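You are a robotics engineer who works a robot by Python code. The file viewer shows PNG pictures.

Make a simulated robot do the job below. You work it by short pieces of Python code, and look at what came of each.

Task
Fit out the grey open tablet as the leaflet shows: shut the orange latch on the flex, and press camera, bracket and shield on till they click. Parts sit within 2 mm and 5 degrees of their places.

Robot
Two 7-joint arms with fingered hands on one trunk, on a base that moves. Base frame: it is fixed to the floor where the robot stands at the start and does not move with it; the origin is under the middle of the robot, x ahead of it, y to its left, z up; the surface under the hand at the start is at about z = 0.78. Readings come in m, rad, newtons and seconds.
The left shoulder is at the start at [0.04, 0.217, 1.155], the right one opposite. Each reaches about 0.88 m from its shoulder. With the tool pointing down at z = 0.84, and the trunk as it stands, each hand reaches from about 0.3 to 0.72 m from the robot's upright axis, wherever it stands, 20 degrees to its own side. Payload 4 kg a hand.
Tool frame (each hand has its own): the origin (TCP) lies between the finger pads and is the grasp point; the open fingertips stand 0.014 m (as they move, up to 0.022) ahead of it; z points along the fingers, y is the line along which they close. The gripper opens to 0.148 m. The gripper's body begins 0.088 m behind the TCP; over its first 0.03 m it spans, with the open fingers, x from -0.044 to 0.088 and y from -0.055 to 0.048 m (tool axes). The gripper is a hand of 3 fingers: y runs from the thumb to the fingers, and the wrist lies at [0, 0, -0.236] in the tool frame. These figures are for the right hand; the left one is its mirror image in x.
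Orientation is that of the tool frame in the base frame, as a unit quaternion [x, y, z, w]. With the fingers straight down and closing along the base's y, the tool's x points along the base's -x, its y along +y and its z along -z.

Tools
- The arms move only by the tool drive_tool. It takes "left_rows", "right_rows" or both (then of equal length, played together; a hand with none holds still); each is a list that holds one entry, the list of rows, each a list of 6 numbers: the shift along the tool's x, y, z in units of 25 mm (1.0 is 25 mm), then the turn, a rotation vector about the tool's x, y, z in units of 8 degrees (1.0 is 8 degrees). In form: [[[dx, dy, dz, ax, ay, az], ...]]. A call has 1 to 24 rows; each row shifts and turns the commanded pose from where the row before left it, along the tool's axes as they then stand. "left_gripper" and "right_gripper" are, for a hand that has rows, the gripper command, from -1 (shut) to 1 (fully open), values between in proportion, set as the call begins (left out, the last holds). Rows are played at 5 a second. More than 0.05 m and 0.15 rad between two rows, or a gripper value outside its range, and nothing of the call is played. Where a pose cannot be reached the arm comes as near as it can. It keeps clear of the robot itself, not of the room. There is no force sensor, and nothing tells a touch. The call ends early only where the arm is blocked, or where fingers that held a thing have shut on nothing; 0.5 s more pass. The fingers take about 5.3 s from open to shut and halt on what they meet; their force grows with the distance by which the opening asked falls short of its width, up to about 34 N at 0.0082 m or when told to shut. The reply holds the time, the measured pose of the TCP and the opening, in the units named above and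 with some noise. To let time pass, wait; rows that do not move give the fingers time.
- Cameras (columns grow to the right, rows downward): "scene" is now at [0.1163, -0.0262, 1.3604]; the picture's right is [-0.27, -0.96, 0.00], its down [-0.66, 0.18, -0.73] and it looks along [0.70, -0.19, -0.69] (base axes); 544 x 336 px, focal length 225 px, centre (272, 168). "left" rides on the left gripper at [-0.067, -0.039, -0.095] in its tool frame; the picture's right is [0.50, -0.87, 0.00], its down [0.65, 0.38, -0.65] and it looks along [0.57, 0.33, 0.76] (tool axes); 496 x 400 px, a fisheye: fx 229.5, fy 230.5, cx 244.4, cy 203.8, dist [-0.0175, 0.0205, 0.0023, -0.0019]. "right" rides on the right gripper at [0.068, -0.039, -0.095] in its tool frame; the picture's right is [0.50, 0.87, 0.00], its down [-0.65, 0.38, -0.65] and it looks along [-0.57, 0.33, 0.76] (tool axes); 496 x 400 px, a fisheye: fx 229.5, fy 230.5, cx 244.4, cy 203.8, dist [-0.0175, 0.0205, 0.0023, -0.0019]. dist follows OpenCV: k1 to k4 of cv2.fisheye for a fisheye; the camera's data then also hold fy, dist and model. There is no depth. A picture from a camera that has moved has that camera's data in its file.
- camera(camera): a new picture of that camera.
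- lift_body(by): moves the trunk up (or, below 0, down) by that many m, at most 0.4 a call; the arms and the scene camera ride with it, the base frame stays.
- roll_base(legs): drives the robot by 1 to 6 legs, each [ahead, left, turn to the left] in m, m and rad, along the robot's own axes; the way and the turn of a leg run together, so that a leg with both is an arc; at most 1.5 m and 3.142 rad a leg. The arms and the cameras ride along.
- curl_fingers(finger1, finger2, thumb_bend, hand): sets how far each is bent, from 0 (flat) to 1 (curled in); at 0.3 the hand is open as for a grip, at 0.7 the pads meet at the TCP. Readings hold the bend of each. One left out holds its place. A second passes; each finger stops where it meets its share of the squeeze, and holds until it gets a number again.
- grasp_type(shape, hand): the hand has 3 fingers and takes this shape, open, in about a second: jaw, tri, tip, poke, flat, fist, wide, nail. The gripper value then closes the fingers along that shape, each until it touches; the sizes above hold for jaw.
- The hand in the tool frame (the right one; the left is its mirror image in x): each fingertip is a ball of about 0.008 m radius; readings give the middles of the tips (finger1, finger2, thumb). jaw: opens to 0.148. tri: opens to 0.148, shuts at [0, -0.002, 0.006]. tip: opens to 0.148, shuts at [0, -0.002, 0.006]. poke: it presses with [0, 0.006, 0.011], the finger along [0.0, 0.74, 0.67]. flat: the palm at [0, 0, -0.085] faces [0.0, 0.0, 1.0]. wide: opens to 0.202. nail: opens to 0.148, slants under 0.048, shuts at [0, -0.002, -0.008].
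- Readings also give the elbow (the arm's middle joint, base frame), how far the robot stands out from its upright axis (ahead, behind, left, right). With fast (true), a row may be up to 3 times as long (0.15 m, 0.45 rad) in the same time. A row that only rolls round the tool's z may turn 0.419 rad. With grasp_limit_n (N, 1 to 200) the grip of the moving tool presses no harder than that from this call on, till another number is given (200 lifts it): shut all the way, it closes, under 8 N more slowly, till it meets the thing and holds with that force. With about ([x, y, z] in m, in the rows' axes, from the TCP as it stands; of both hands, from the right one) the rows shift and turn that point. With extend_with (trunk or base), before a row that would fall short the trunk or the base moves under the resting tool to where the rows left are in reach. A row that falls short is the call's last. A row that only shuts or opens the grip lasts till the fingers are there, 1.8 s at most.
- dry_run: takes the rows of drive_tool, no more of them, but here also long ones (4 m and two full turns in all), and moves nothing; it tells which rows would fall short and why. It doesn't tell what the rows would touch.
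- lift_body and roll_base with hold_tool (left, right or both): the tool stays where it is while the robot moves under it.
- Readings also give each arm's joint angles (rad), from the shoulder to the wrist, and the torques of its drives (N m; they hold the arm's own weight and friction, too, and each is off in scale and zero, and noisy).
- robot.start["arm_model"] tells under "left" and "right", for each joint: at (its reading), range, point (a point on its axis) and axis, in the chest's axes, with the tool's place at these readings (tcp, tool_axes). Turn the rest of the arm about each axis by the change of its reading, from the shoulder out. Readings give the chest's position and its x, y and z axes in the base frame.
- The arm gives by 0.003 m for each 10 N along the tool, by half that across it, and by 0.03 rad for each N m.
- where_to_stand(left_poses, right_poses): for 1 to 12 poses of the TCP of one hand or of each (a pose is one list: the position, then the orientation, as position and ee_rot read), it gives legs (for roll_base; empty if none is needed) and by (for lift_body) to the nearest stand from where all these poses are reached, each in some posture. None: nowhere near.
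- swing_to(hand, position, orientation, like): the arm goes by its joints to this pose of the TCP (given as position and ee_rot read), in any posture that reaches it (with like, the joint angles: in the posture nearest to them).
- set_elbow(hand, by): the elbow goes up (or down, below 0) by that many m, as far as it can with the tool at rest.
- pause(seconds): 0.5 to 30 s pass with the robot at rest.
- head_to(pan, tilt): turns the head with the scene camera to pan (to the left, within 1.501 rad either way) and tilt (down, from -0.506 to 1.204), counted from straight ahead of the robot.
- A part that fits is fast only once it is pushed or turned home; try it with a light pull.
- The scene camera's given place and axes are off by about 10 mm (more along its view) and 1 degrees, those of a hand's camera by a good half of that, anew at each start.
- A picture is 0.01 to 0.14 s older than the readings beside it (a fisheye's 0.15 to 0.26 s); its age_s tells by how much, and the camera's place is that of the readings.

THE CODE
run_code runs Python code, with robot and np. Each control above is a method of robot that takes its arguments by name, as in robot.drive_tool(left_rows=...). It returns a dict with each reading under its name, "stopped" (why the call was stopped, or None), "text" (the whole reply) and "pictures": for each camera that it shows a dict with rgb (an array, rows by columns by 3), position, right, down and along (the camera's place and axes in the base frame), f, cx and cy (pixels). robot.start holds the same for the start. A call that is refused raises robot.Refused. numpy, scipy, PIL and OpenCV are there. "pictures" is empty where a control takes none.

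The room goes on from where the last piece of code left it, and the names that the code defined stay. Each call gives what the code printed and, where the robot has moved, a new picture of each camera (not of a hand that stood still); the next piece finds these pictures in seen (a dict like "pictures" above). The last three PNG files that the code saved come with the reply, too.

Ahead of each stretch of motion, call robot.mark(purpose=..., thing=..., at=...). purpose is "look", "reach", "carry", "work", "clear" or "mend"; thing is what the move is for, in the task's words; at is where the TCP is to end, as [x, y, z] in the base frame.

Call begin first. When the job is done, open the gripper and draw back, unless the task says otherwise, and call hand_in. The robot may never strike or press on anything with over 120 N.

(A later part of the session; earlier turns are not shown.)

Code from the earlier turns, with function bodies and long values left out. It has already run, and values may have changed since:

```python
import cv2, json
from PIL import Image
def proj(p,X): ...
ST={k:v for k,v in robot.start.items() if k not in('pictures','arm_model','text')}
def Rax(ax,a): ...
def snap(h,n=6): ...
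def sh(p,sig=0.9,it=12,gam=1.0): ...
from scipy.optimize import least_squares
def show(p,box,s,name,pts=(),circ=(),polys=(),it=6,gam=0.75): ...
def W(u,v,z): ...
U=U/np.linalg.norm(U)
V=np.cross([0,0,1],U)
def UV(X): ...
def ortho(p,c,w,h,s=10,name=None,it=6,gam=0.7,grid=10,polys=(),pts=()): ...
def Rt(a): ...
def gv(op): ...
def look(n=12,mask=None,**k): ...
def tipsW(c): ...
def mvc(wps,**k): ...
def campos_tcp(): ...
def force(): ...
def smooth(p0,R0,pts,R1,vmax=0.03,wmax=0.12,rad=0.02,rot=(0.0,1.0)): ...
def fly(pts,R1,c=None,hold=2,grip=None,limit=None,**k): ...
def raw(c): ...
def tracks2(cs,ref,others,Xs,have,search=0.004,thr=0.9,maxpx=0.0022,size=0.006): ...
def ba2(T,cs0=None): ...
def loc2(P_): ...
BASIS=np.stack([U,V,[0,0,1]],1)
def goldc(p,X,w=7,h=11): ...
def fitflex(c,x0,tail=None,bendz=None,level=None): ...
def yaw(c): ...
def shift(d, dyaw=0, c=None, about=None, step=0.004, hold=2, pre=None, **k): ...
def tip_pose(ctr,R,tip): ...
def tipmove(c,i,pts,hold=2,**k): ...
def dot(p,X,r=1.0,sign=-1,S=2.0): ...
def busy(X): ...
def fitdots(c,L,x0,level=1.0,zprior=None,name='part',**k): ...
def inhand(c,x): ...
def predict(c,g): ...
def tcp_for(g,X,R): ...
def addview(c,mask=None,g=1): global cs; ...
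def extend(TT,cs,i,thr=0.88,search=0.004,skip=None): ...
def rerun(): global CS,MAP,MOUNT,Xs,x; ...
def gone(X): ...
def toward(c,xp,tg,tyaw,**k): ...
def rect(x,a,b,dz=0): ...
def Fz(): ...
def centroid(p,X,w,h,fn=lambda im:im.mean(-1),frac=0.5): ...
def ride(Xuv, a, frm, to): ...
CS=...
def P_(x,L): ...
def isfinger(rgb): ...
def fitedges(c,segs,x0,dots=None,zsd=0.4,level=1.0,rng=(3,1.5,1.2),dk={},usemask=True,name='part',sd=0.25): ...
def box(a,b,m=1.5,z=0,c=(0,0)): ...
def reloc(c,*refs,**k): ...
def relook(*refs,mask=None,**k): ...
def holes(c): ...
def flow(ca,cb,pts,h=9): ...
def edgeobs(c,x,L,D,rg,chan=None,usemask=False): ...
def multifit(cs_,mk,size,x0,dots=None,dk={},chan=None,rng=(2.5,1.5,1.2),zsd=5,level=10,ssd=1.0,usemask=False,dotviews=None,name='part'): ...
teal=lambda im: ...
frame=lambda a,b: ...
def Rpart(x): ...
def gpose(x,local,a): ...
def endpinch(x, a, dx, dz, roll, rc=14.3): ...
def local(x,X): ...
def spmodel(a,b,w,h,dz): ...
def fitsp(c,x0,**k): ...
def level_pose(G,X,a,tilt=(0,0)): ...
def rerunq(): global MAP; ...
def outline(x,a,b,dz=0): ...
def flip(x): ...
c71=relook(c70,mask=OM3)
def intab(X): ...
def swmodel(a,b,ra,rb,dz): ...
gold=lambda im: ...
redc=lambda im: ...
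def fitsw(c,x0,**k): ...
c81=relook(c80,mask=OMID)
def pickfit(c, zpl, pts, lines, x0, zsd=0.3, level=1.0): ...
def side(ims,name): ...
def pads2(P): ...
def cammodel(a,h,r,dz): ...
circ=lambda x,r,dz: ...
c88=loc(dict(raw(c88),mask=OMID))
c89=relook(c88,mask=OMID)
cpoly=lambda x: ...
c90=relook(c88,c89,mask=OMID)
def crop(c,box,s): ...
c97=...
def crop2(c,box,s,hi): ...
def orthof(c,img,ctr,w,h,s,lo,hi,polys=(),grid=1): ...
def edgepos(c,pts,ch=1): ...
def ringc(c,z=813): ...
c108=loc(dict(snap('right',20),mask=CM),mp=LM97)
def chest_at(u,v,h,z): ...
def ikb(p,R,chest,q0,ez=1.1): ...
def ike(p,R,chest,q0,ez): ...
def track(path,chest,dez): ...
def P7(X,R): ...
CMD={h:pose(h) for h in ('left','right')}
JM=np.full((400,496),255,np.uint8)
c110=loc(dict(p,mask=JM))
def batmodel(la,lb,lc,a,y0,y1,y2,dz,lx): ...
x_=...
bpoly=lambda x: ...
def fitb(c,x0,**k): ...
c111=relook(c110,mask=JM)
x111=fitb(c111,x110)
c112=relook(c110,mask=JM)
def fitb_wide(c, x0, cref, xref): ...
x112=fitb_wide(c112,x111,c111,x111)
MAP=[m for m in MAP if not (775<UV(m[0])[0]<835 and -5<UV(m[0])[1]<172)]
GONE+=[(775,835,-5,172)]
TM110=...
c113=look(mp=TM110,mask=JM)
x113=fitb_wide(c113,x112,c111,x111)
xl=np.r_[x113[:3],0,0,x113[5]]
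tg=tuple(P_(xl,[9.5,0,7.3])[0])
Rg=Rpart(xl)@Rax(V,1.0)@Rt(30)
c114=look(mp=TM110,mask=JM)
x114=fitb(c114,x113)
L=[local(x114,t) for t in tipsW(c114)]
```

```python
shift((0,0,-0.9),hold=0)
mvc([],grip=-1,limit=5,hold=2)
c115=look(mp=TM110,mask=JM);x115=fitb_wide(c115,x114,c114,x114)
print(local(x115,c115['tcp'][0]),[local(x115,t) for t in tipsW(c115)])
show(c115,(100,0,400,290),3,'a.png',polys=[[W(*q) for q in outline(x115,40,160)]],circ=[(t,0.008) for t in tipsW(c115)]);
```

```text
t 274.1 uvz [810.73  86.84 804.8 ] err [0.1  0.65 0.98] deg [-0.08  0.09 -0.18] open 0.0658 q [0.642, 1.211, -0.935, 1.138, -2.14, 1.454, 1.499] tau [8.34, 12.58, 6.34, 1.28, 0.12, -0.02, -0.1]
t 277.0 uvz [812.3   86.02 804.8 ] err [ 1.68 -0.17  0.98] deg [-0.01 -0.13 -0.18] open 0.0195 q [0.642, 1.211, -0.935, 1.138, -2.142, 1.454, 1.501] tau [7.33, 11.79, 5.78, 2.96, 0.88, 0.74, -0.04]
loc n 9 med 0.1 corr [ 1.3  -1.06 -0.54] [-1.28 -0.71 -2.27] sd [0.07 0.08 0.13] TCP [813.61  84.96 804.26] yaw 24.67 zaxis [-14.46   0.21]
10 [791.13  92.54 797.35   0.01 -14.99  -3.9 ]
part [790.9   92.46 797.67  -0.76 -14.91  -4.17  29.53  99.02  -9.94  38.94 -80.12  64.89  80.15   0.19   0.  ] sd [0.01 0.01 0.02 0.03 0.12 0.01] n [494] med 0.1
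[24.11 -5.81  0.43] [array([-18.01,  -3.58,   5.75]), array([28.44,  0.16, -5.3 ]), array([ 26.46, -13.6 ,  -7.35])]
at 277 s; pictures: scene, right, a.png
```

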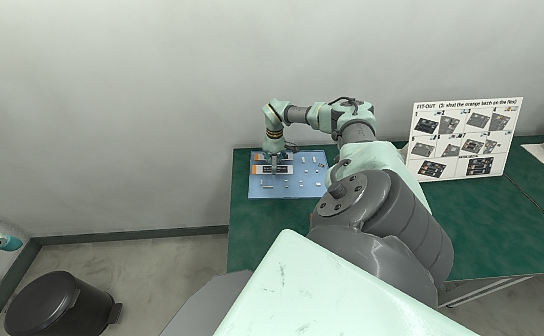

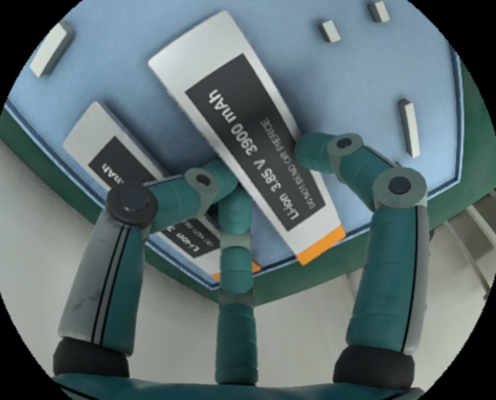

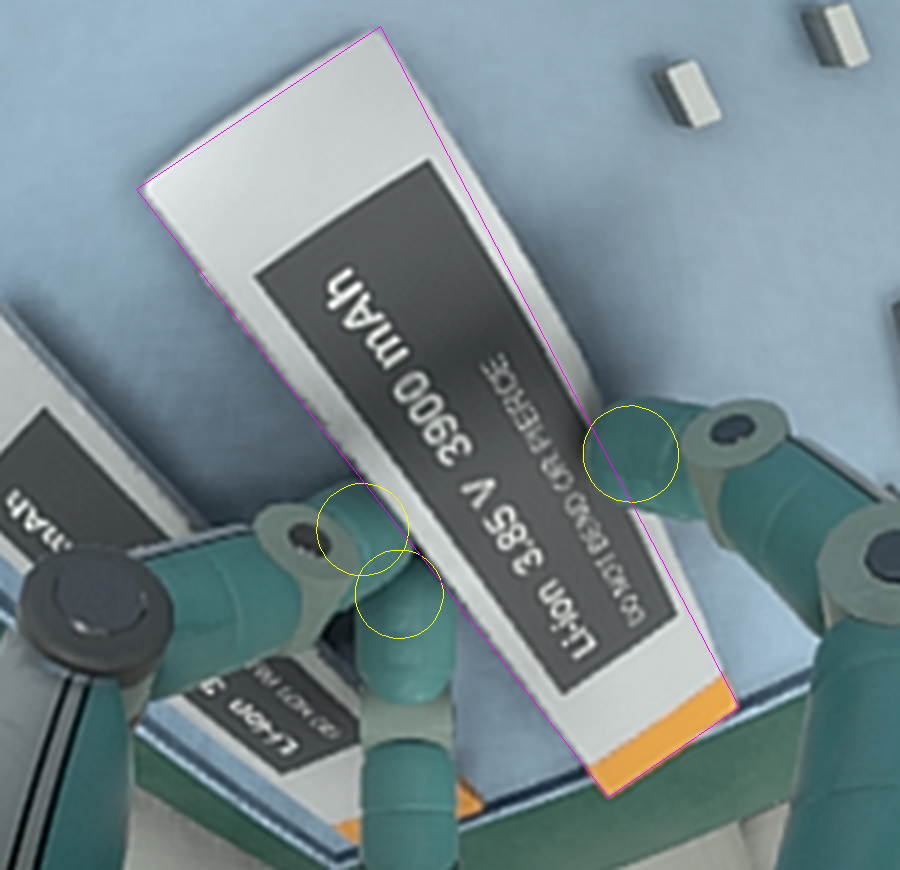

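```python
for c in (c110,c111,c112,c113,c114,c115): print(np.round(c['tips']*1e3,1).tolist(),np.round(np.linalg.norm(c['tips'][:,:2],axis=1)*1e3,1),c['st']['right_bend'],c['st']['right_opening'])
print([UV(t) for t in tipsW(c115)])
side([show(c,(270,110,420,220),4,None) for c in (c114,c115)],'a.png')
ortho(c115,(810,85,793),190,90,7,'b.png',gam=0.4);
side([ortho(c,(835,10,793),50,100,8,gam=0.5) for c in (CS[13],CS[15],CS[9])],'c.png')
```

```text
[[33.1, 18.8, 6.5], [-33.0, 19.1, 6.6], [0.4, -38.3, 6.2]] [38.1 38.1 38.3] [0.53, 0.53, 0.53] 0.0611
[[33.1, 18.8, 6.5], [-33.0, 19.1, 6.6], [0.4, -38.3, 6.2]] [38.1 38.1 38.3] [0.53, 0.53, 0.53] 0.0611
[[29.7, 18.5, 5.5], [-14.6, 8.0, 2.4], [0.5, -17.8, 4.9]] [35.  16.6 17.8] [0.56, 0.67, 0.64] 0.0334
[[35.6, 20.2, 5.9], [-36.1, 20.9, 5.2], [0.0, -41.5, 6.1]] [40.9 41.7 41.5] [0.52, 0.52, 0.52] 0.0658
[[35.6, 20.2, 5.9], [-36.1, 20.9, 5.2], [0.0, -41.5, 6.1]] [40.9 41.7 41.5] [0.52, 0.52, 0.52] 0.0658
[[35.7, 22.2, 6.3], [-7.9, 2.5, 4.3], [-0.1, -8.9, 6.9]] [42.   8.3  8.9] [0.52, 0.7, 0.7] 0.0195
[array([771.81,  90.24, 798.56]), array([819.68,  90.53, 799.87]), array([817.31,  76.91, 797.3 ])]
at 277 s; pictures: a.png, b.png, c.png
```

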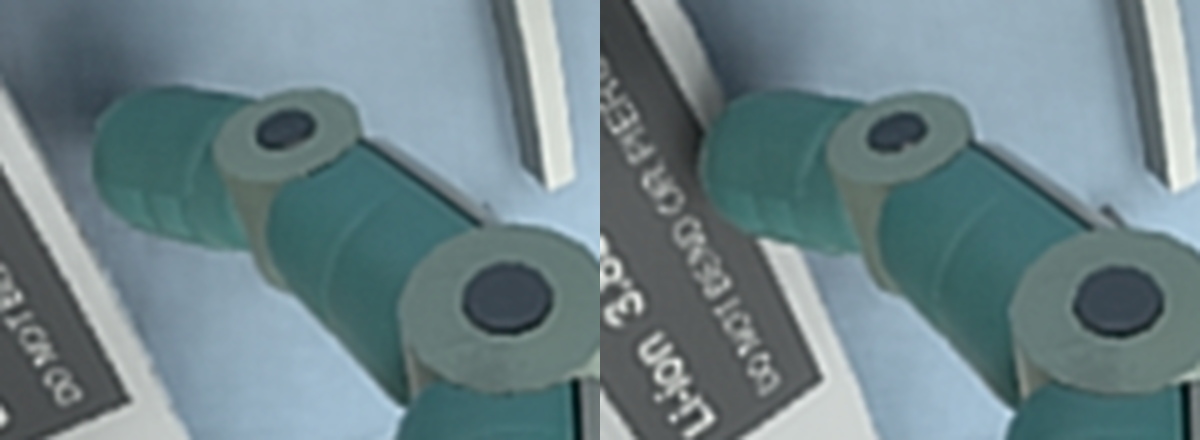

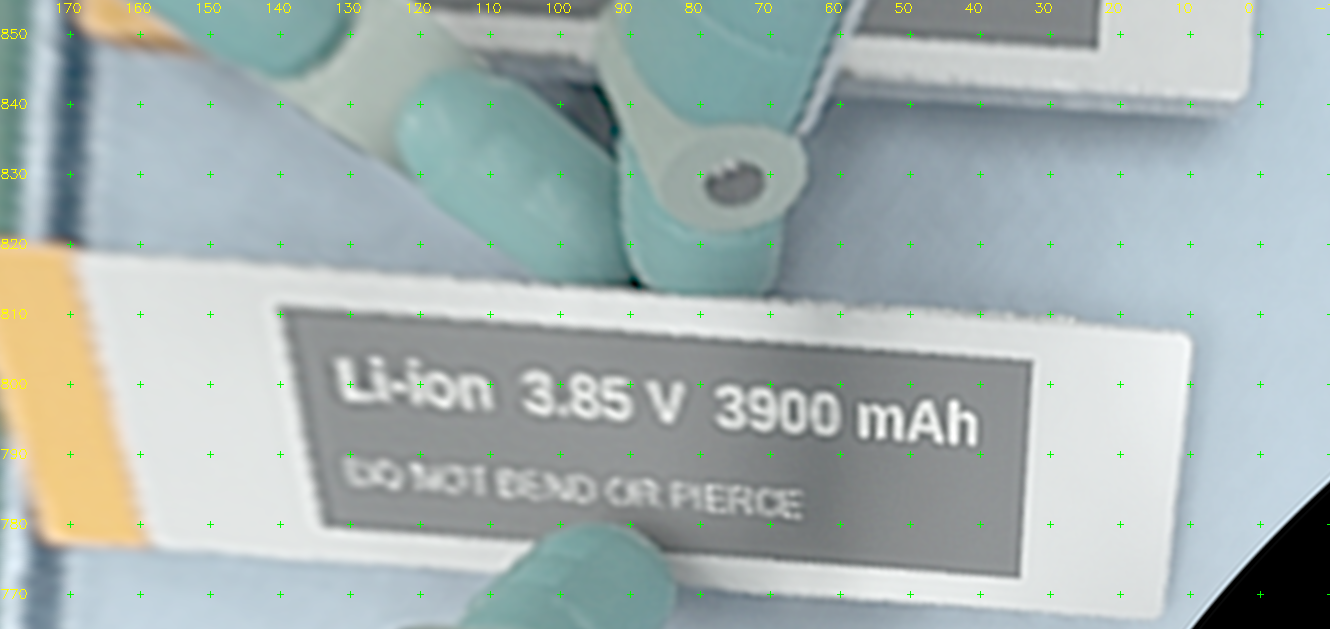

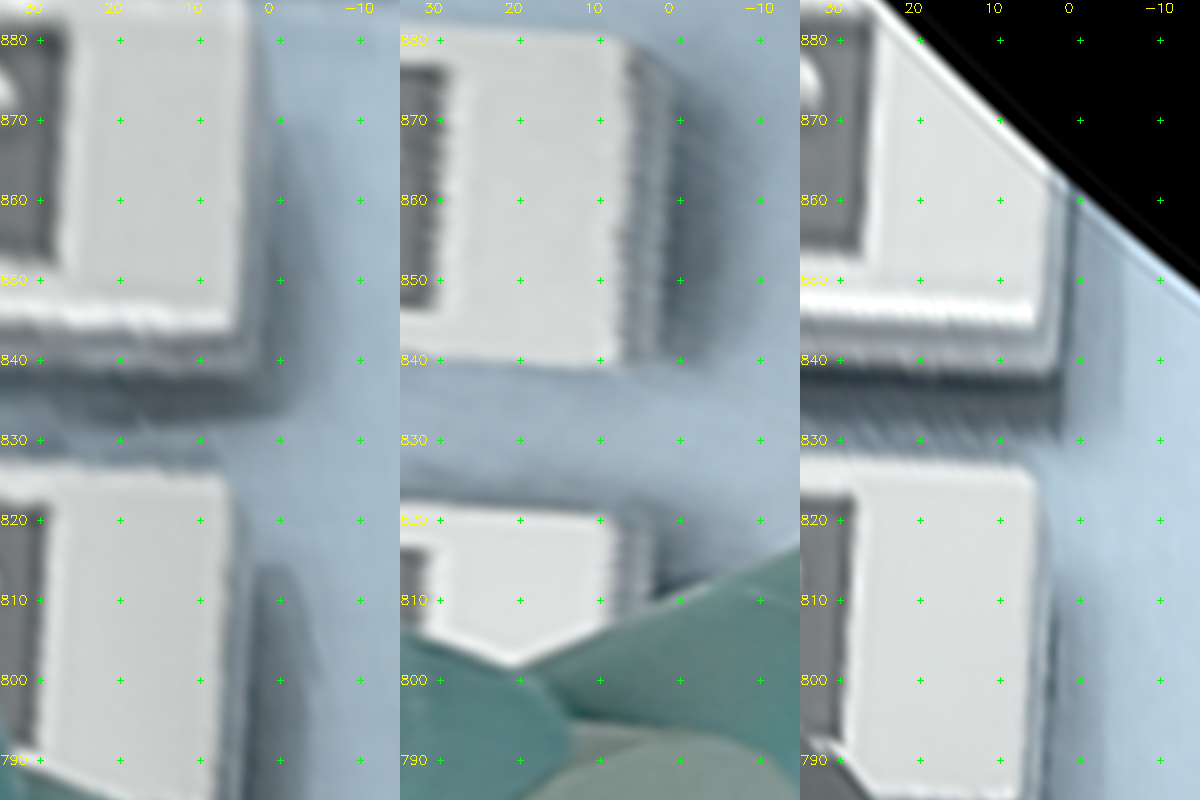

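```python
def vert(c,u,v0,v1,z0,z1,s,hi=140):
    vs=v0-(np.arange(int((v0-v1)*s))+.5)/s;zs=z1-(np.arange(int((z1-z0)*s))+.5)/s
    X=((u+(vs-85)*0.06)[None,:,None]*U+vs[None,:,None]*V+zs[:,None,None]*np.array([0,0,1]))*1e-3;uv=proj(c,X).astype(np.float32)
    im=cv2.remap(sh(c,it=5,gam=1)['rgb'].astype(np.float32),uv[...,0],uv[...,1],cv2.INTER_LANCZOS4);im=(np.clip(im/hi,0,1)**0.6*255).astype(np.uint8)
    for v in range(int(np.ceil(v1/10))*10,int(v0),10):
        cv2.putText(im,'%d'%v,(int((v0-v)*s)-10,12),0,0.4,(255,255,0),1)
        for z in (785.1,793.1): cv2.drawMarker(im,(int((v0-v)*s),int((z1-z)*s)),(0,255,0),cv2.MARKER_CROSS,5,1)
    return im
Image.fromarray(np.vstack([vert(c,790.5,175,-5,778,802,8) for c in (CS[3],CS[4],CS[8],c97,c108,c71)])).save('a.png')
Image.fromarray(np.vstack([vert(c,848,175,-5,778,802,8) for c in (c115,c114,c110,CS[9],c81)])).save('b.png')
show(c115,(150,120,280,260),7,'c.png',gam=0.4);
```

```text
at 277 s; pictures: a.png, b.png, c.png
```

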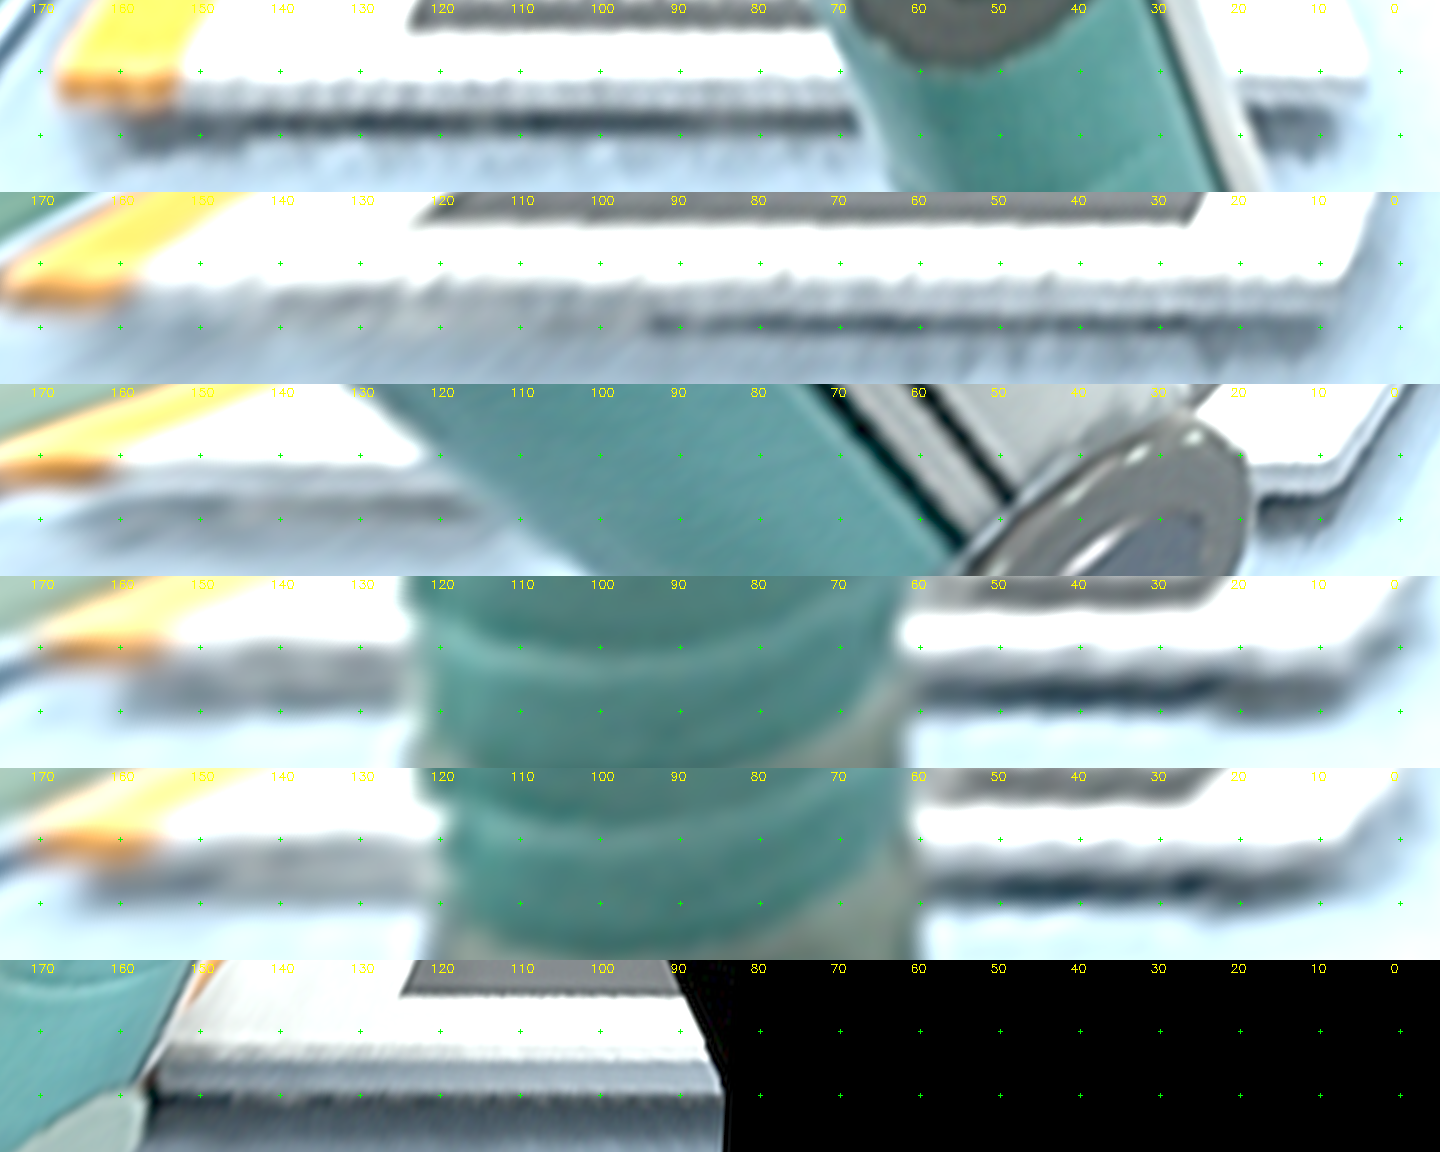

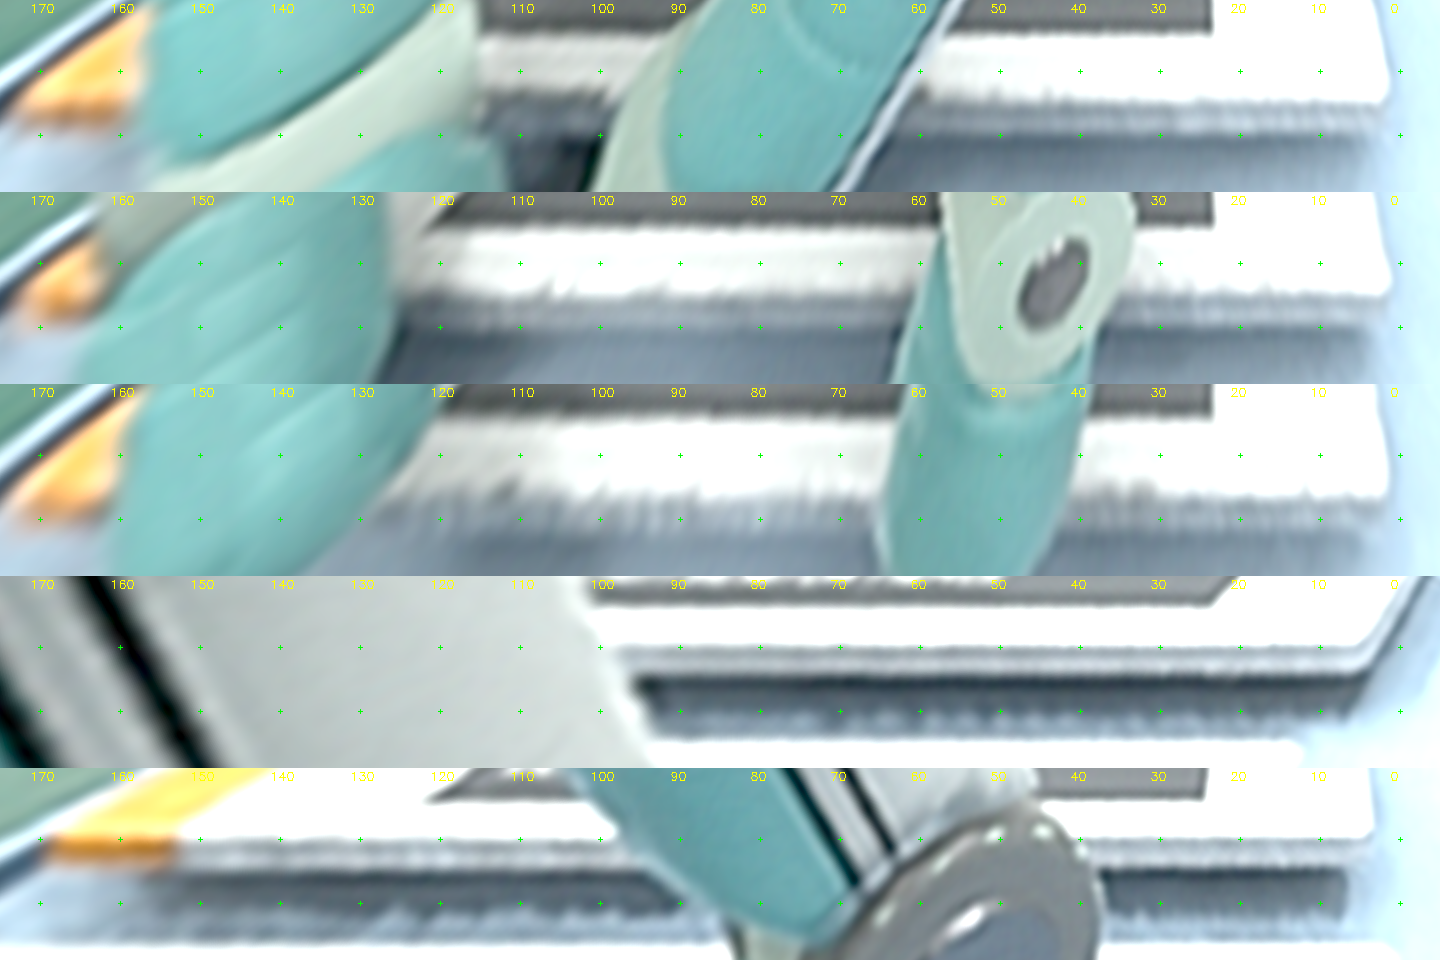

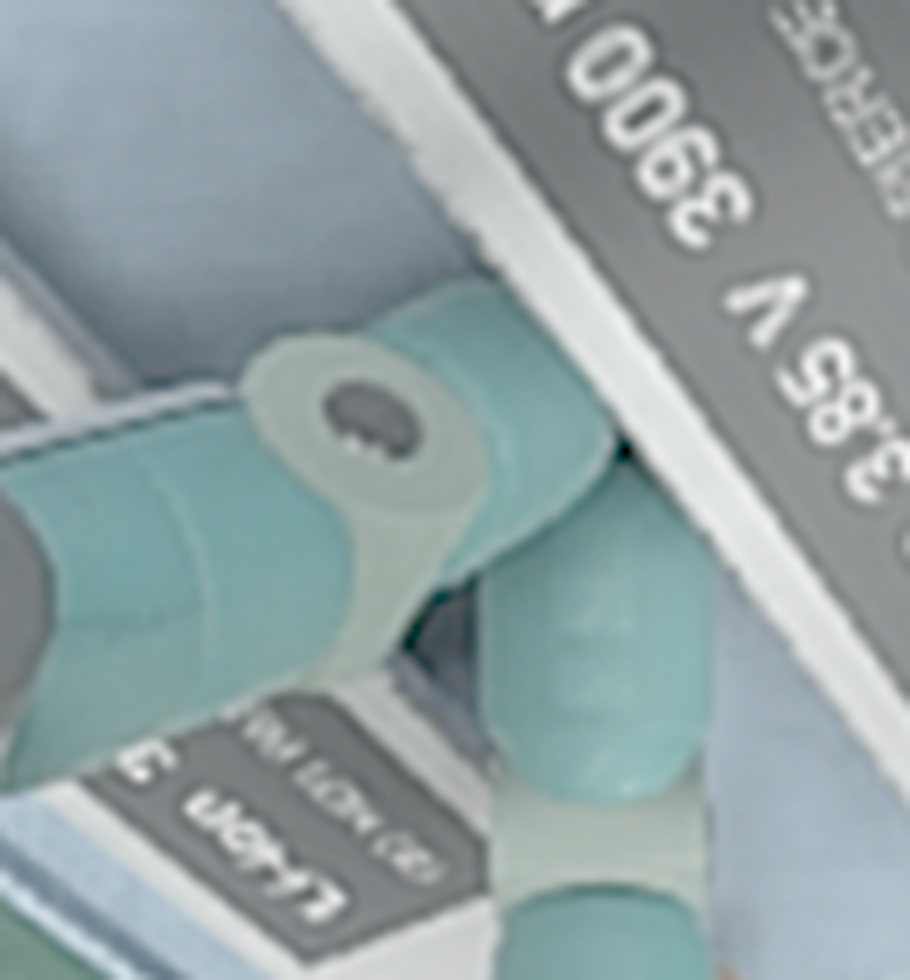

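```python
for c,t in ((c89,-8),(c90,-22)):
    x0=np.r_[805.2-abs(t)*0.12,84.6,797.5+abs(t)*0.22,0,t,-3.5]
    x=fitb_wide(c,x0,c88,x_);x=fitb(c,x)
    B=P_(x,[[-20,0,-4.3],[20,0,-4.3]]);print('pivot',B[0]+(B[1]-B[0])*(793.15-B[0,2])/(B[1,2]-B[0,2]))
dt=np.array(ST['right_joint torques'])-np.array(c114['st']['right_joint torques']);J=force();print(dt,UV(np.linalg.lstsq(J[:,4:6].T,-dt[4:6],rcond=None)[0])/1e3,UV(np.linalg.lstsq(J.T,-dt,rcond=None)[0])/1e3)
```

```text
9 [803.27  85.85 804.25   0.28 -21.86  -4.87]
part [803.36  84.6  802.89  -1.11 -19.52  -3.65  29.53  99.02  -9.94  38.94 -80.12  64.89  80.15   0.19  -0.  ] sd [0.01 0.01 0.02 0.01 0.04 0.01] n [380] med 0.13
part [803.36  84.6  802.89  -1.11 -19.54  -3.64  29.53  99.02  -9.94  38.94 -80.12  64.89  80.15   0.19  -0.  ] sd [0.01 0.01 0.02 0.01 0.04 0.01] n [378] med 0.13
pivot [788.8155  85.5435 793.15  ]
9 [801.4   85.87 806.28  -0.45 -31.28  -5.16]
part [801.53  84.57 805.06  -1.7  -29.41  -3.7   29.53  99.02  -9.94  38.94 -80.12  64.89  80.15   0.19  -0.  ] sd [0.01 0.01 0.02 0.01 0.03 0.01] n [373] med 0.1
part [801.53  84.57 805.06  -1.71 -29.41  -3.7   29.53  99.02  -9.94  38.94 -80.12  64.89  80.15   0.19  -0.  ] sd [0.01 0.01 0.02 0.01 0.03 0.01] n [374] med 0.1
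pivot [789.214   85.3958 793.15  ]
[-1.08 -1.13 -0.75  1.14  0.92  0.73  0.  ] [ 4.3873 -1.4906 -0.0568] [ 5.0723  0.0692 -1.0459]
at 277 s; pictures: none, as the robot has not moved
```

```python
fr=np.mean([robot.camera(camera='right')['pictures']['right']['rgb'].astype(np.float32) for _ in range(40)],0)
g=fr.mean(-1);hp=g-cv2.GaussianBlur(g,(0,0),3)
a=orthof(c115,fr,(815,80,793),190,70,7,20,170,grid=10);b=orthof(c115,np.repeat(hp[...,None],3,2),(815,80,793),190,70,7,-4,4,grid=10)
Image.fromarray(np.vstack([a,b])).save('a.png')
sc3=snap('scene',30);show(sc3,(235,130,335,205),12,'b.png');
```

```text
at 277 s; pictures: a.png, b.png
```

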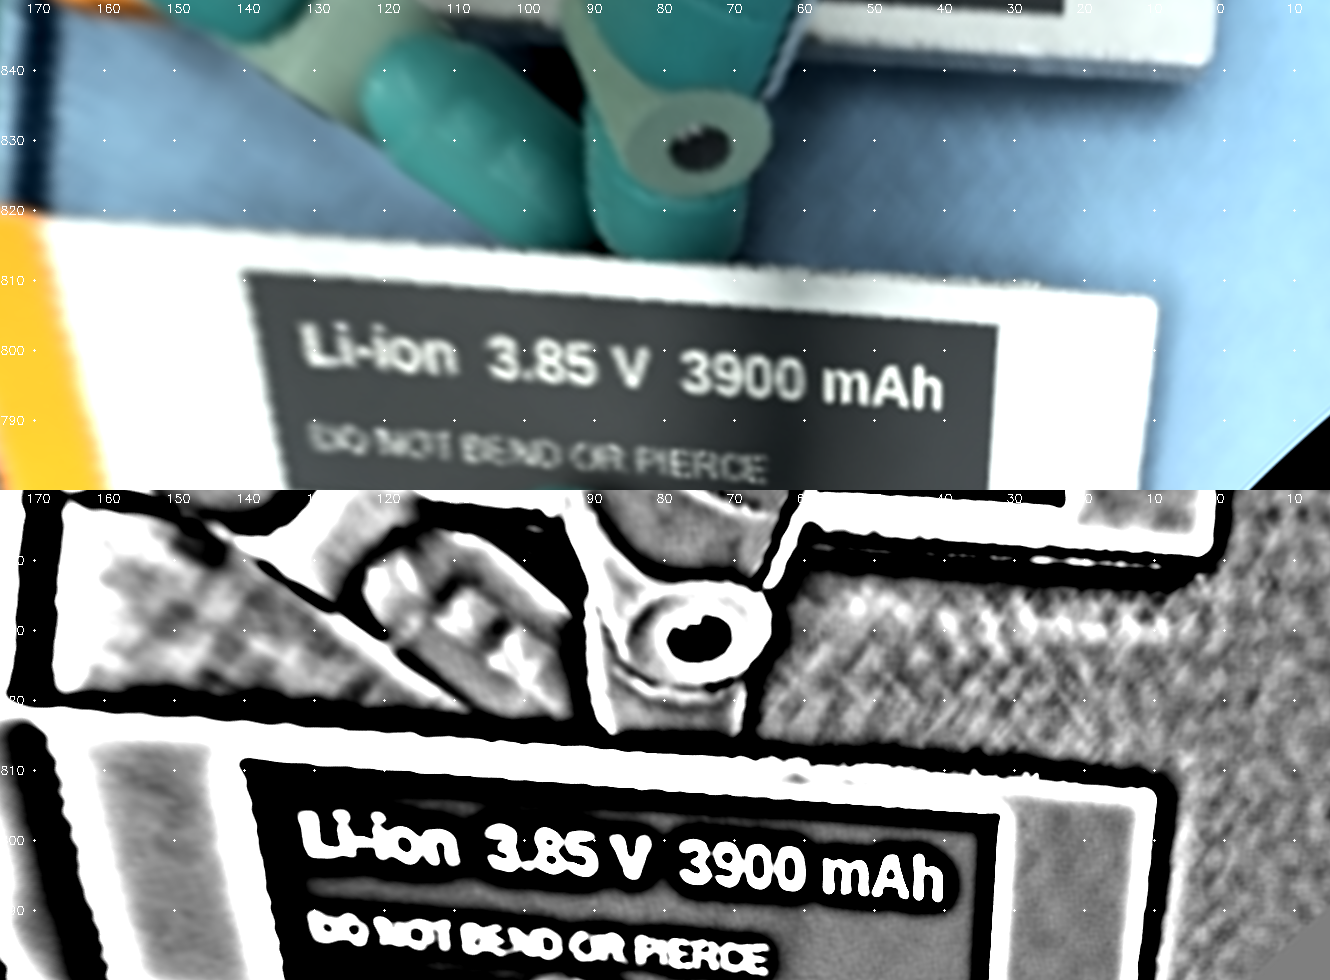

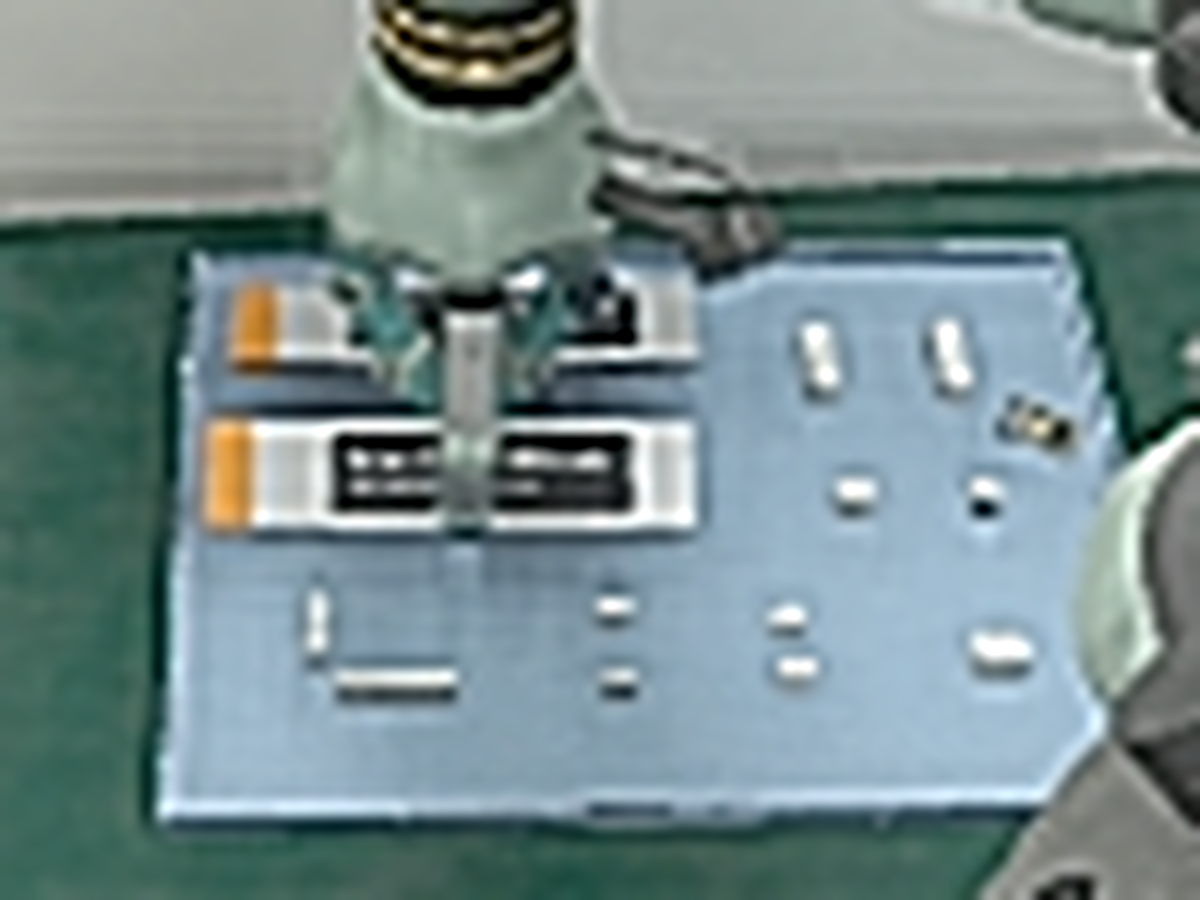

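```python
robot.mark(purpose='mend',thing='battery',at=list(W(821.5,84.5,806.5)))
mvc([(W(821.5,84.5,806.3),None,0.0025)],hold=2)
c116=look(mp=TM110,mask=JM);x116=fitb_wide(c116,x115+[4,0,0,0,0,0],c114,x114)
print(local(x116,c116['tcp'][0]),[local(x116,t) for t in tipsW(c116)],np.round(c116['tips']*1e3,1))
show(c116,(100,0,400,290),3,'a.png',polys=[[W(*q) for q in outline(x116,40,160)]],circ=[(t,0.008) for t in tipsW(c116)]);
```

```text
t 278.5 uvz [821.22  85.16 808.4 ] err [-0.28  0.66  2.1 ] deg [-0.04 -0.02 -0.3 ] open 0.0201 q [0.674, 1.194, -0.941, 1.075, -2.142, 1.473, 1.445] tau [9.71, 13.07, 6.04, 1.18, -0.05, 0.07, -0.11]
loc n 8 med 0.1 corr [ 1.06 -1.61 -1.67] [-0.15 -0.93 -1.27] sd [0.08 0.09 0.15] TCP [822.27  83.55 806.73] yaw 24.61 zaxis [-16.15   0.73]
10 [798.97  91.52 799.56  -0.57 -17.41  -3.31]
part [798.89  91.43 800.02  -0.9  -15.44  -3.52  29.53  99.02  -9.94  38.94 -80.12  64.89  80.15   0.19  -0.  ] sd [0.01 0.01 0.03 0.03 0.12 0.01] n [501] med 0.1
[24.75 -6.43  0.12] [array([-18.02,  -4.69,   7.07]), array([27.36,  0.61, -4.61]), array([ 26.49, -12.96,  -6.32])] [[37.1 21.8  5.4]
 [-6.7  4.4  3.8]
 [ 0.  -7.4  5.7]]
at 279 s; pictures: scene, right, a.png
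```

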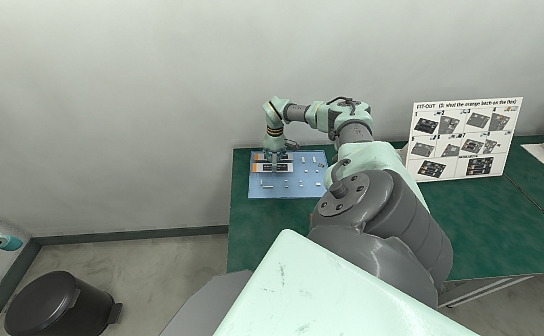

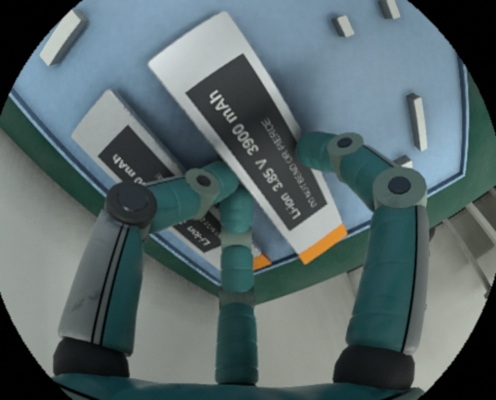

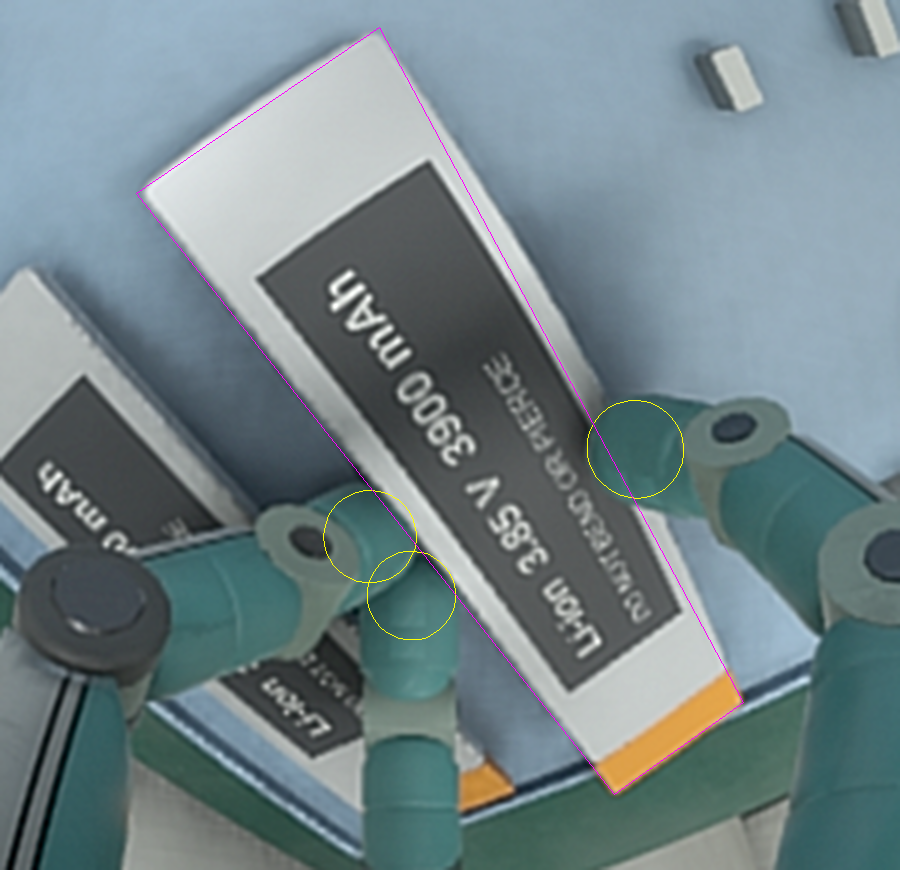

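```python
xe=np.r_[800.3,91.4,797.5,0,0,-3.6]
tg,Rg=gpose(xe,[-9,0,25],90)
robot.mark(purpose='mend',thing='battery',at=list(W(tg[0],tg[1],806)))
p0,R0=CMD['right']
wps=[(p0,R0),(p0+[0,0,0.002],R0),(p0+[0,0,0.005],R0),(p0+[0,0,0.010],R0)]+smooth(p0+[0,0,0.016],R0,[W(*tg)],Rg,wmax=0.14)
mvc(wps,grip=gv(0.066),hold=3,step=0.049,astep=0.149)
c117=look(mp=TM110,mask=JM);x117=fitb_wide(c117,xe,c114,x114)
print(local(x117,c117['tcp'][0]),[local(x117,t) for t in tipsW(c117)],np.round(c117['tips']*1e3,1))
```

```text
t 283.1 uvz [790.25  92.35 823.5 ] err [-1.06  0.39  1.  ] deg [ 0.09 -0.08  0.04] open 0.0656 q [0.688, 1.295, -1.045, 1.323, -2.112, 1.41, 0.581] tau [8.78, 12.08, 6.75, 0.98, 0.08, 0.19, -0.07]
loc n 6 med 0.16 corr [ 1.01 -0.27 -1.58] [-0.04 -1.08  2.5 ] sd [0.37 0.41 0.45] TCP [791.26  92.09 821.92] yaw 86.58 zaxis [2.4  1.46]
9 [801.75  91.55 795.74   0.56  -0.16  -3.55]
part [801.93  91.33 796.25   0.25   0.11  -3.59  29.53  99.02  -9.94  38.94 -80.12  64.89  80.15   0.19  -0.  ] sd [0.01 0.01 0.03 0.04 0.11 0.01] n [577] med 0.1
[-10.75   0.2   25.64] [array([-32.12, -34.98,  19.83]), array([-30.63,  35.82,  19.16]), array([30.07,  0.7 , 19.73])] [[ 35.1  21.5   5.8]
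 [-35.7  19.8   6.3]
 [ -0.4 -40.8   6.1]]
at 283 s; pictures: scene, right
```

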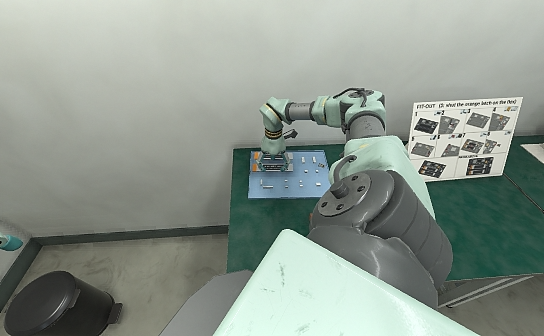

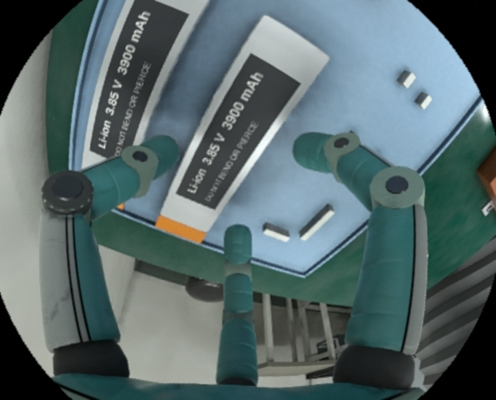

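```python
xl=np.r_[x117[:3],0,0,x117[5]]
tg,Rg=gpose(xl,[-9.7,0,7.4],90)
robot.mark(purpose='reach',thing='battery',at=list(W(*tg)))
fly([(tg[0],tg[1],tg[2]+8),tg],Rg,c=c117,vmax=0.006,rad=0.004,hold=2)
c118=look(mp=TM110,mask=JM);x118=fitb_wide(c118,x117,c117,x117)
print(local(x118,c118['tcp'][0]),[local(x118,t) for t in tipsW(c118)])
```

```text
t 284.6 uvz [791.72  91.61 805.3 ] err [-0.53 -0.32  1.65] deg [ 0.09 -0.08 -0.04] open 0.0656 q [0.668, 1.262, -1.045, 1.274, -2.105, 1.375, 0.572] tau [8.37, 12.26, 6.48, 1.13, 0.0, 0.05, -0.02]
loc n 5 med 0.21 corr [ 0.89  0.86 -0.99] [ 0.38 -0.61  0.89] sd [0.38 0.42 0.4 ] TCP [792.6   92.47 804.31] yaw 86.42 zaxis [1.93 1.88]
10 [801.87  91.19 796.24   0.58  -0.03  -3.93]
part [801.77  91.11 796.33   0.43   0.22  -3.76  29.53  99.02  -9.94  38.94 -80.12  64.89  80.15   0.19   0.  ] sd [0.01 0.01 0.03 0.03 0.09 0.01] n [539] med 0.1
[-9.27  0.82  7.94] [array([-30.63, -34.38,   2.19]), array([-29.15,  36.42,   1.33]), array([31.56,  1.31,  2.08])]
at 285 s; pictures: scene, right
```

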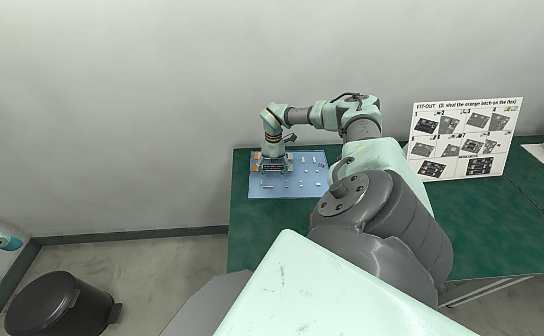

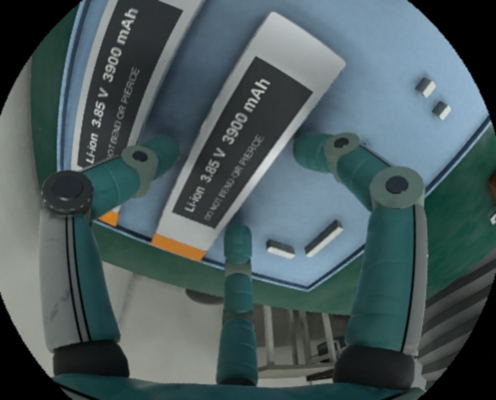

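```python
mvc([],grip=gv(0.049),limit=6,hold=2)
c119=look(mp=TM110,mask=JM);x119=fitb_wide(c119,x118,c118,x118)
print(local(x119,c119['tcp'][0]),[local(x119,t) for t in tipsW(c119)],np.round(np.linalg.norm(c119['tips'][:,:2],axis=1)*1e3,1))
```

```text
t 286.3 uvz [791.93  93.18 807.3 ] err [-0.32  1.24  3.65] deg [ 0.01 -0.16 -0.04] open 0.0483 q [0.668, 1.264, -1.045, 1.276, -2.105, 1.377, 0.574] tau [7.66, 12.4, 5.82, 1.44, 0.02, -0.03, -0.08]
loc n 6 med 0.19 corr [ 0.59 -0.2  -1.75] [-0.12 -1.04  2.74] sd [0.38 0.41 0.41] TCP [792.52  92.98 805.55] yaw 86.53 zaxis [3.86 0.06]
10 [801.26  91.46 796.47   0.29  -0.19  -3.61]
part [801.28  91.49 796.32   0.29   0.31  -3.58  29.53  99.02  -9.94  38.94 -80.12  64.89  80.15   0.19   0.  ] sd [0.01 0.01 0.03 0.04 0.1  0.01] n [470] med 0.1
[-8.89  0.99  9.18] [array([-24.3 , -23.16,   4.04]), array([-24.99,  25.64,   4.31]), array([22.86,  0.62,  3.99])] [28.7 29.5 31.7]
at 286 s; pictures: scene, right
```

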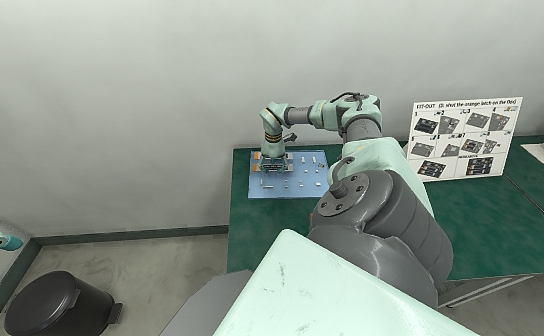

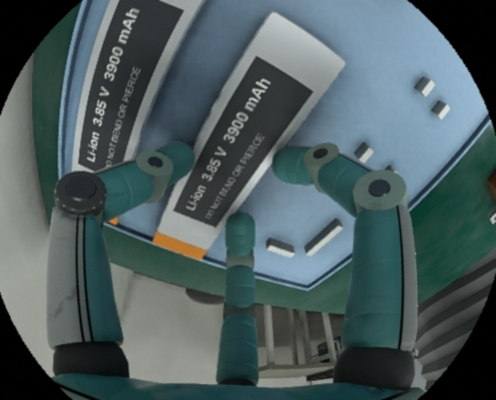

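```python
show(c119,(120,90,380,280),4,'b.png',circ=[(t,0.008) for t in tipsW(c119)])
G5=inhand(c119,x119)
robot.mark(purpose='carry',thing='battery',at=list(W(413.5,-136,824)))
mvc([(CMD['right'][0]+[0,0,0.008],None,0.002)],hold=2)
c120=look(mp=TM110,mask=JM);xp=predict(c120,G5);print(xp);x120=fitb_wide(c120,xp,c118,x118)
print(local(x120,c120['tcp'][0]),[local(x120,t) for t in tipsW(c120)],np.round(np.linalg.norm(c120['tips'][:,:2],axis=1)*1e3,1))
show(c120,(120,90,380,280),4,'a.png',circ=[(t,0.008) for t in tipsW(c120)]);
```

```text
t 287.8 uvz [792.55  92.58 813.5 ] err [0.3  0.65 1.85] deg [-0.08 -0.09 -0.04] open 0.0497 q [0.677, 1.276, -1.045, 1.292, -2.108, 1.393, 0.574] tau [9.07, 12.32, 6.37, 1.31, -0.04, 0.16, -0.07]
loc n 6 med 0.2 corr [ 0.06 -0.78 -1.83] [-0.49 -1.02  3.94] sd [0.39 0.42 0.43] TCP [792.61  91.8  811.67] yaw 86.59 zaxis [ 2.53 -1.8 ]
[801.36    90.3    802.43     0.1847   0.3916  -3.5128]
10 [801.74  90.84 797.27  -0.12  -1.28  -3.57]
part [801.75  91.11 796.87   0.1   -0.12  -3.52  29.53  99.02  -9.94  38.94 -80.12  64.89  80.15   0.19  -0.  ] sd [0.01 0.01 0.03 0.04 0.1  0.01] n [496] med 0.1
[-9.14  0.16 14.82] [array([-25.28, -28.09,   9.01]), array([-25.79,  28.01,   9.71]), array([23.96,  0.31,  8.34])] [32.5 32.5 33.1]
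at 288 s; pictures: scene, right, b.png, a.png
```

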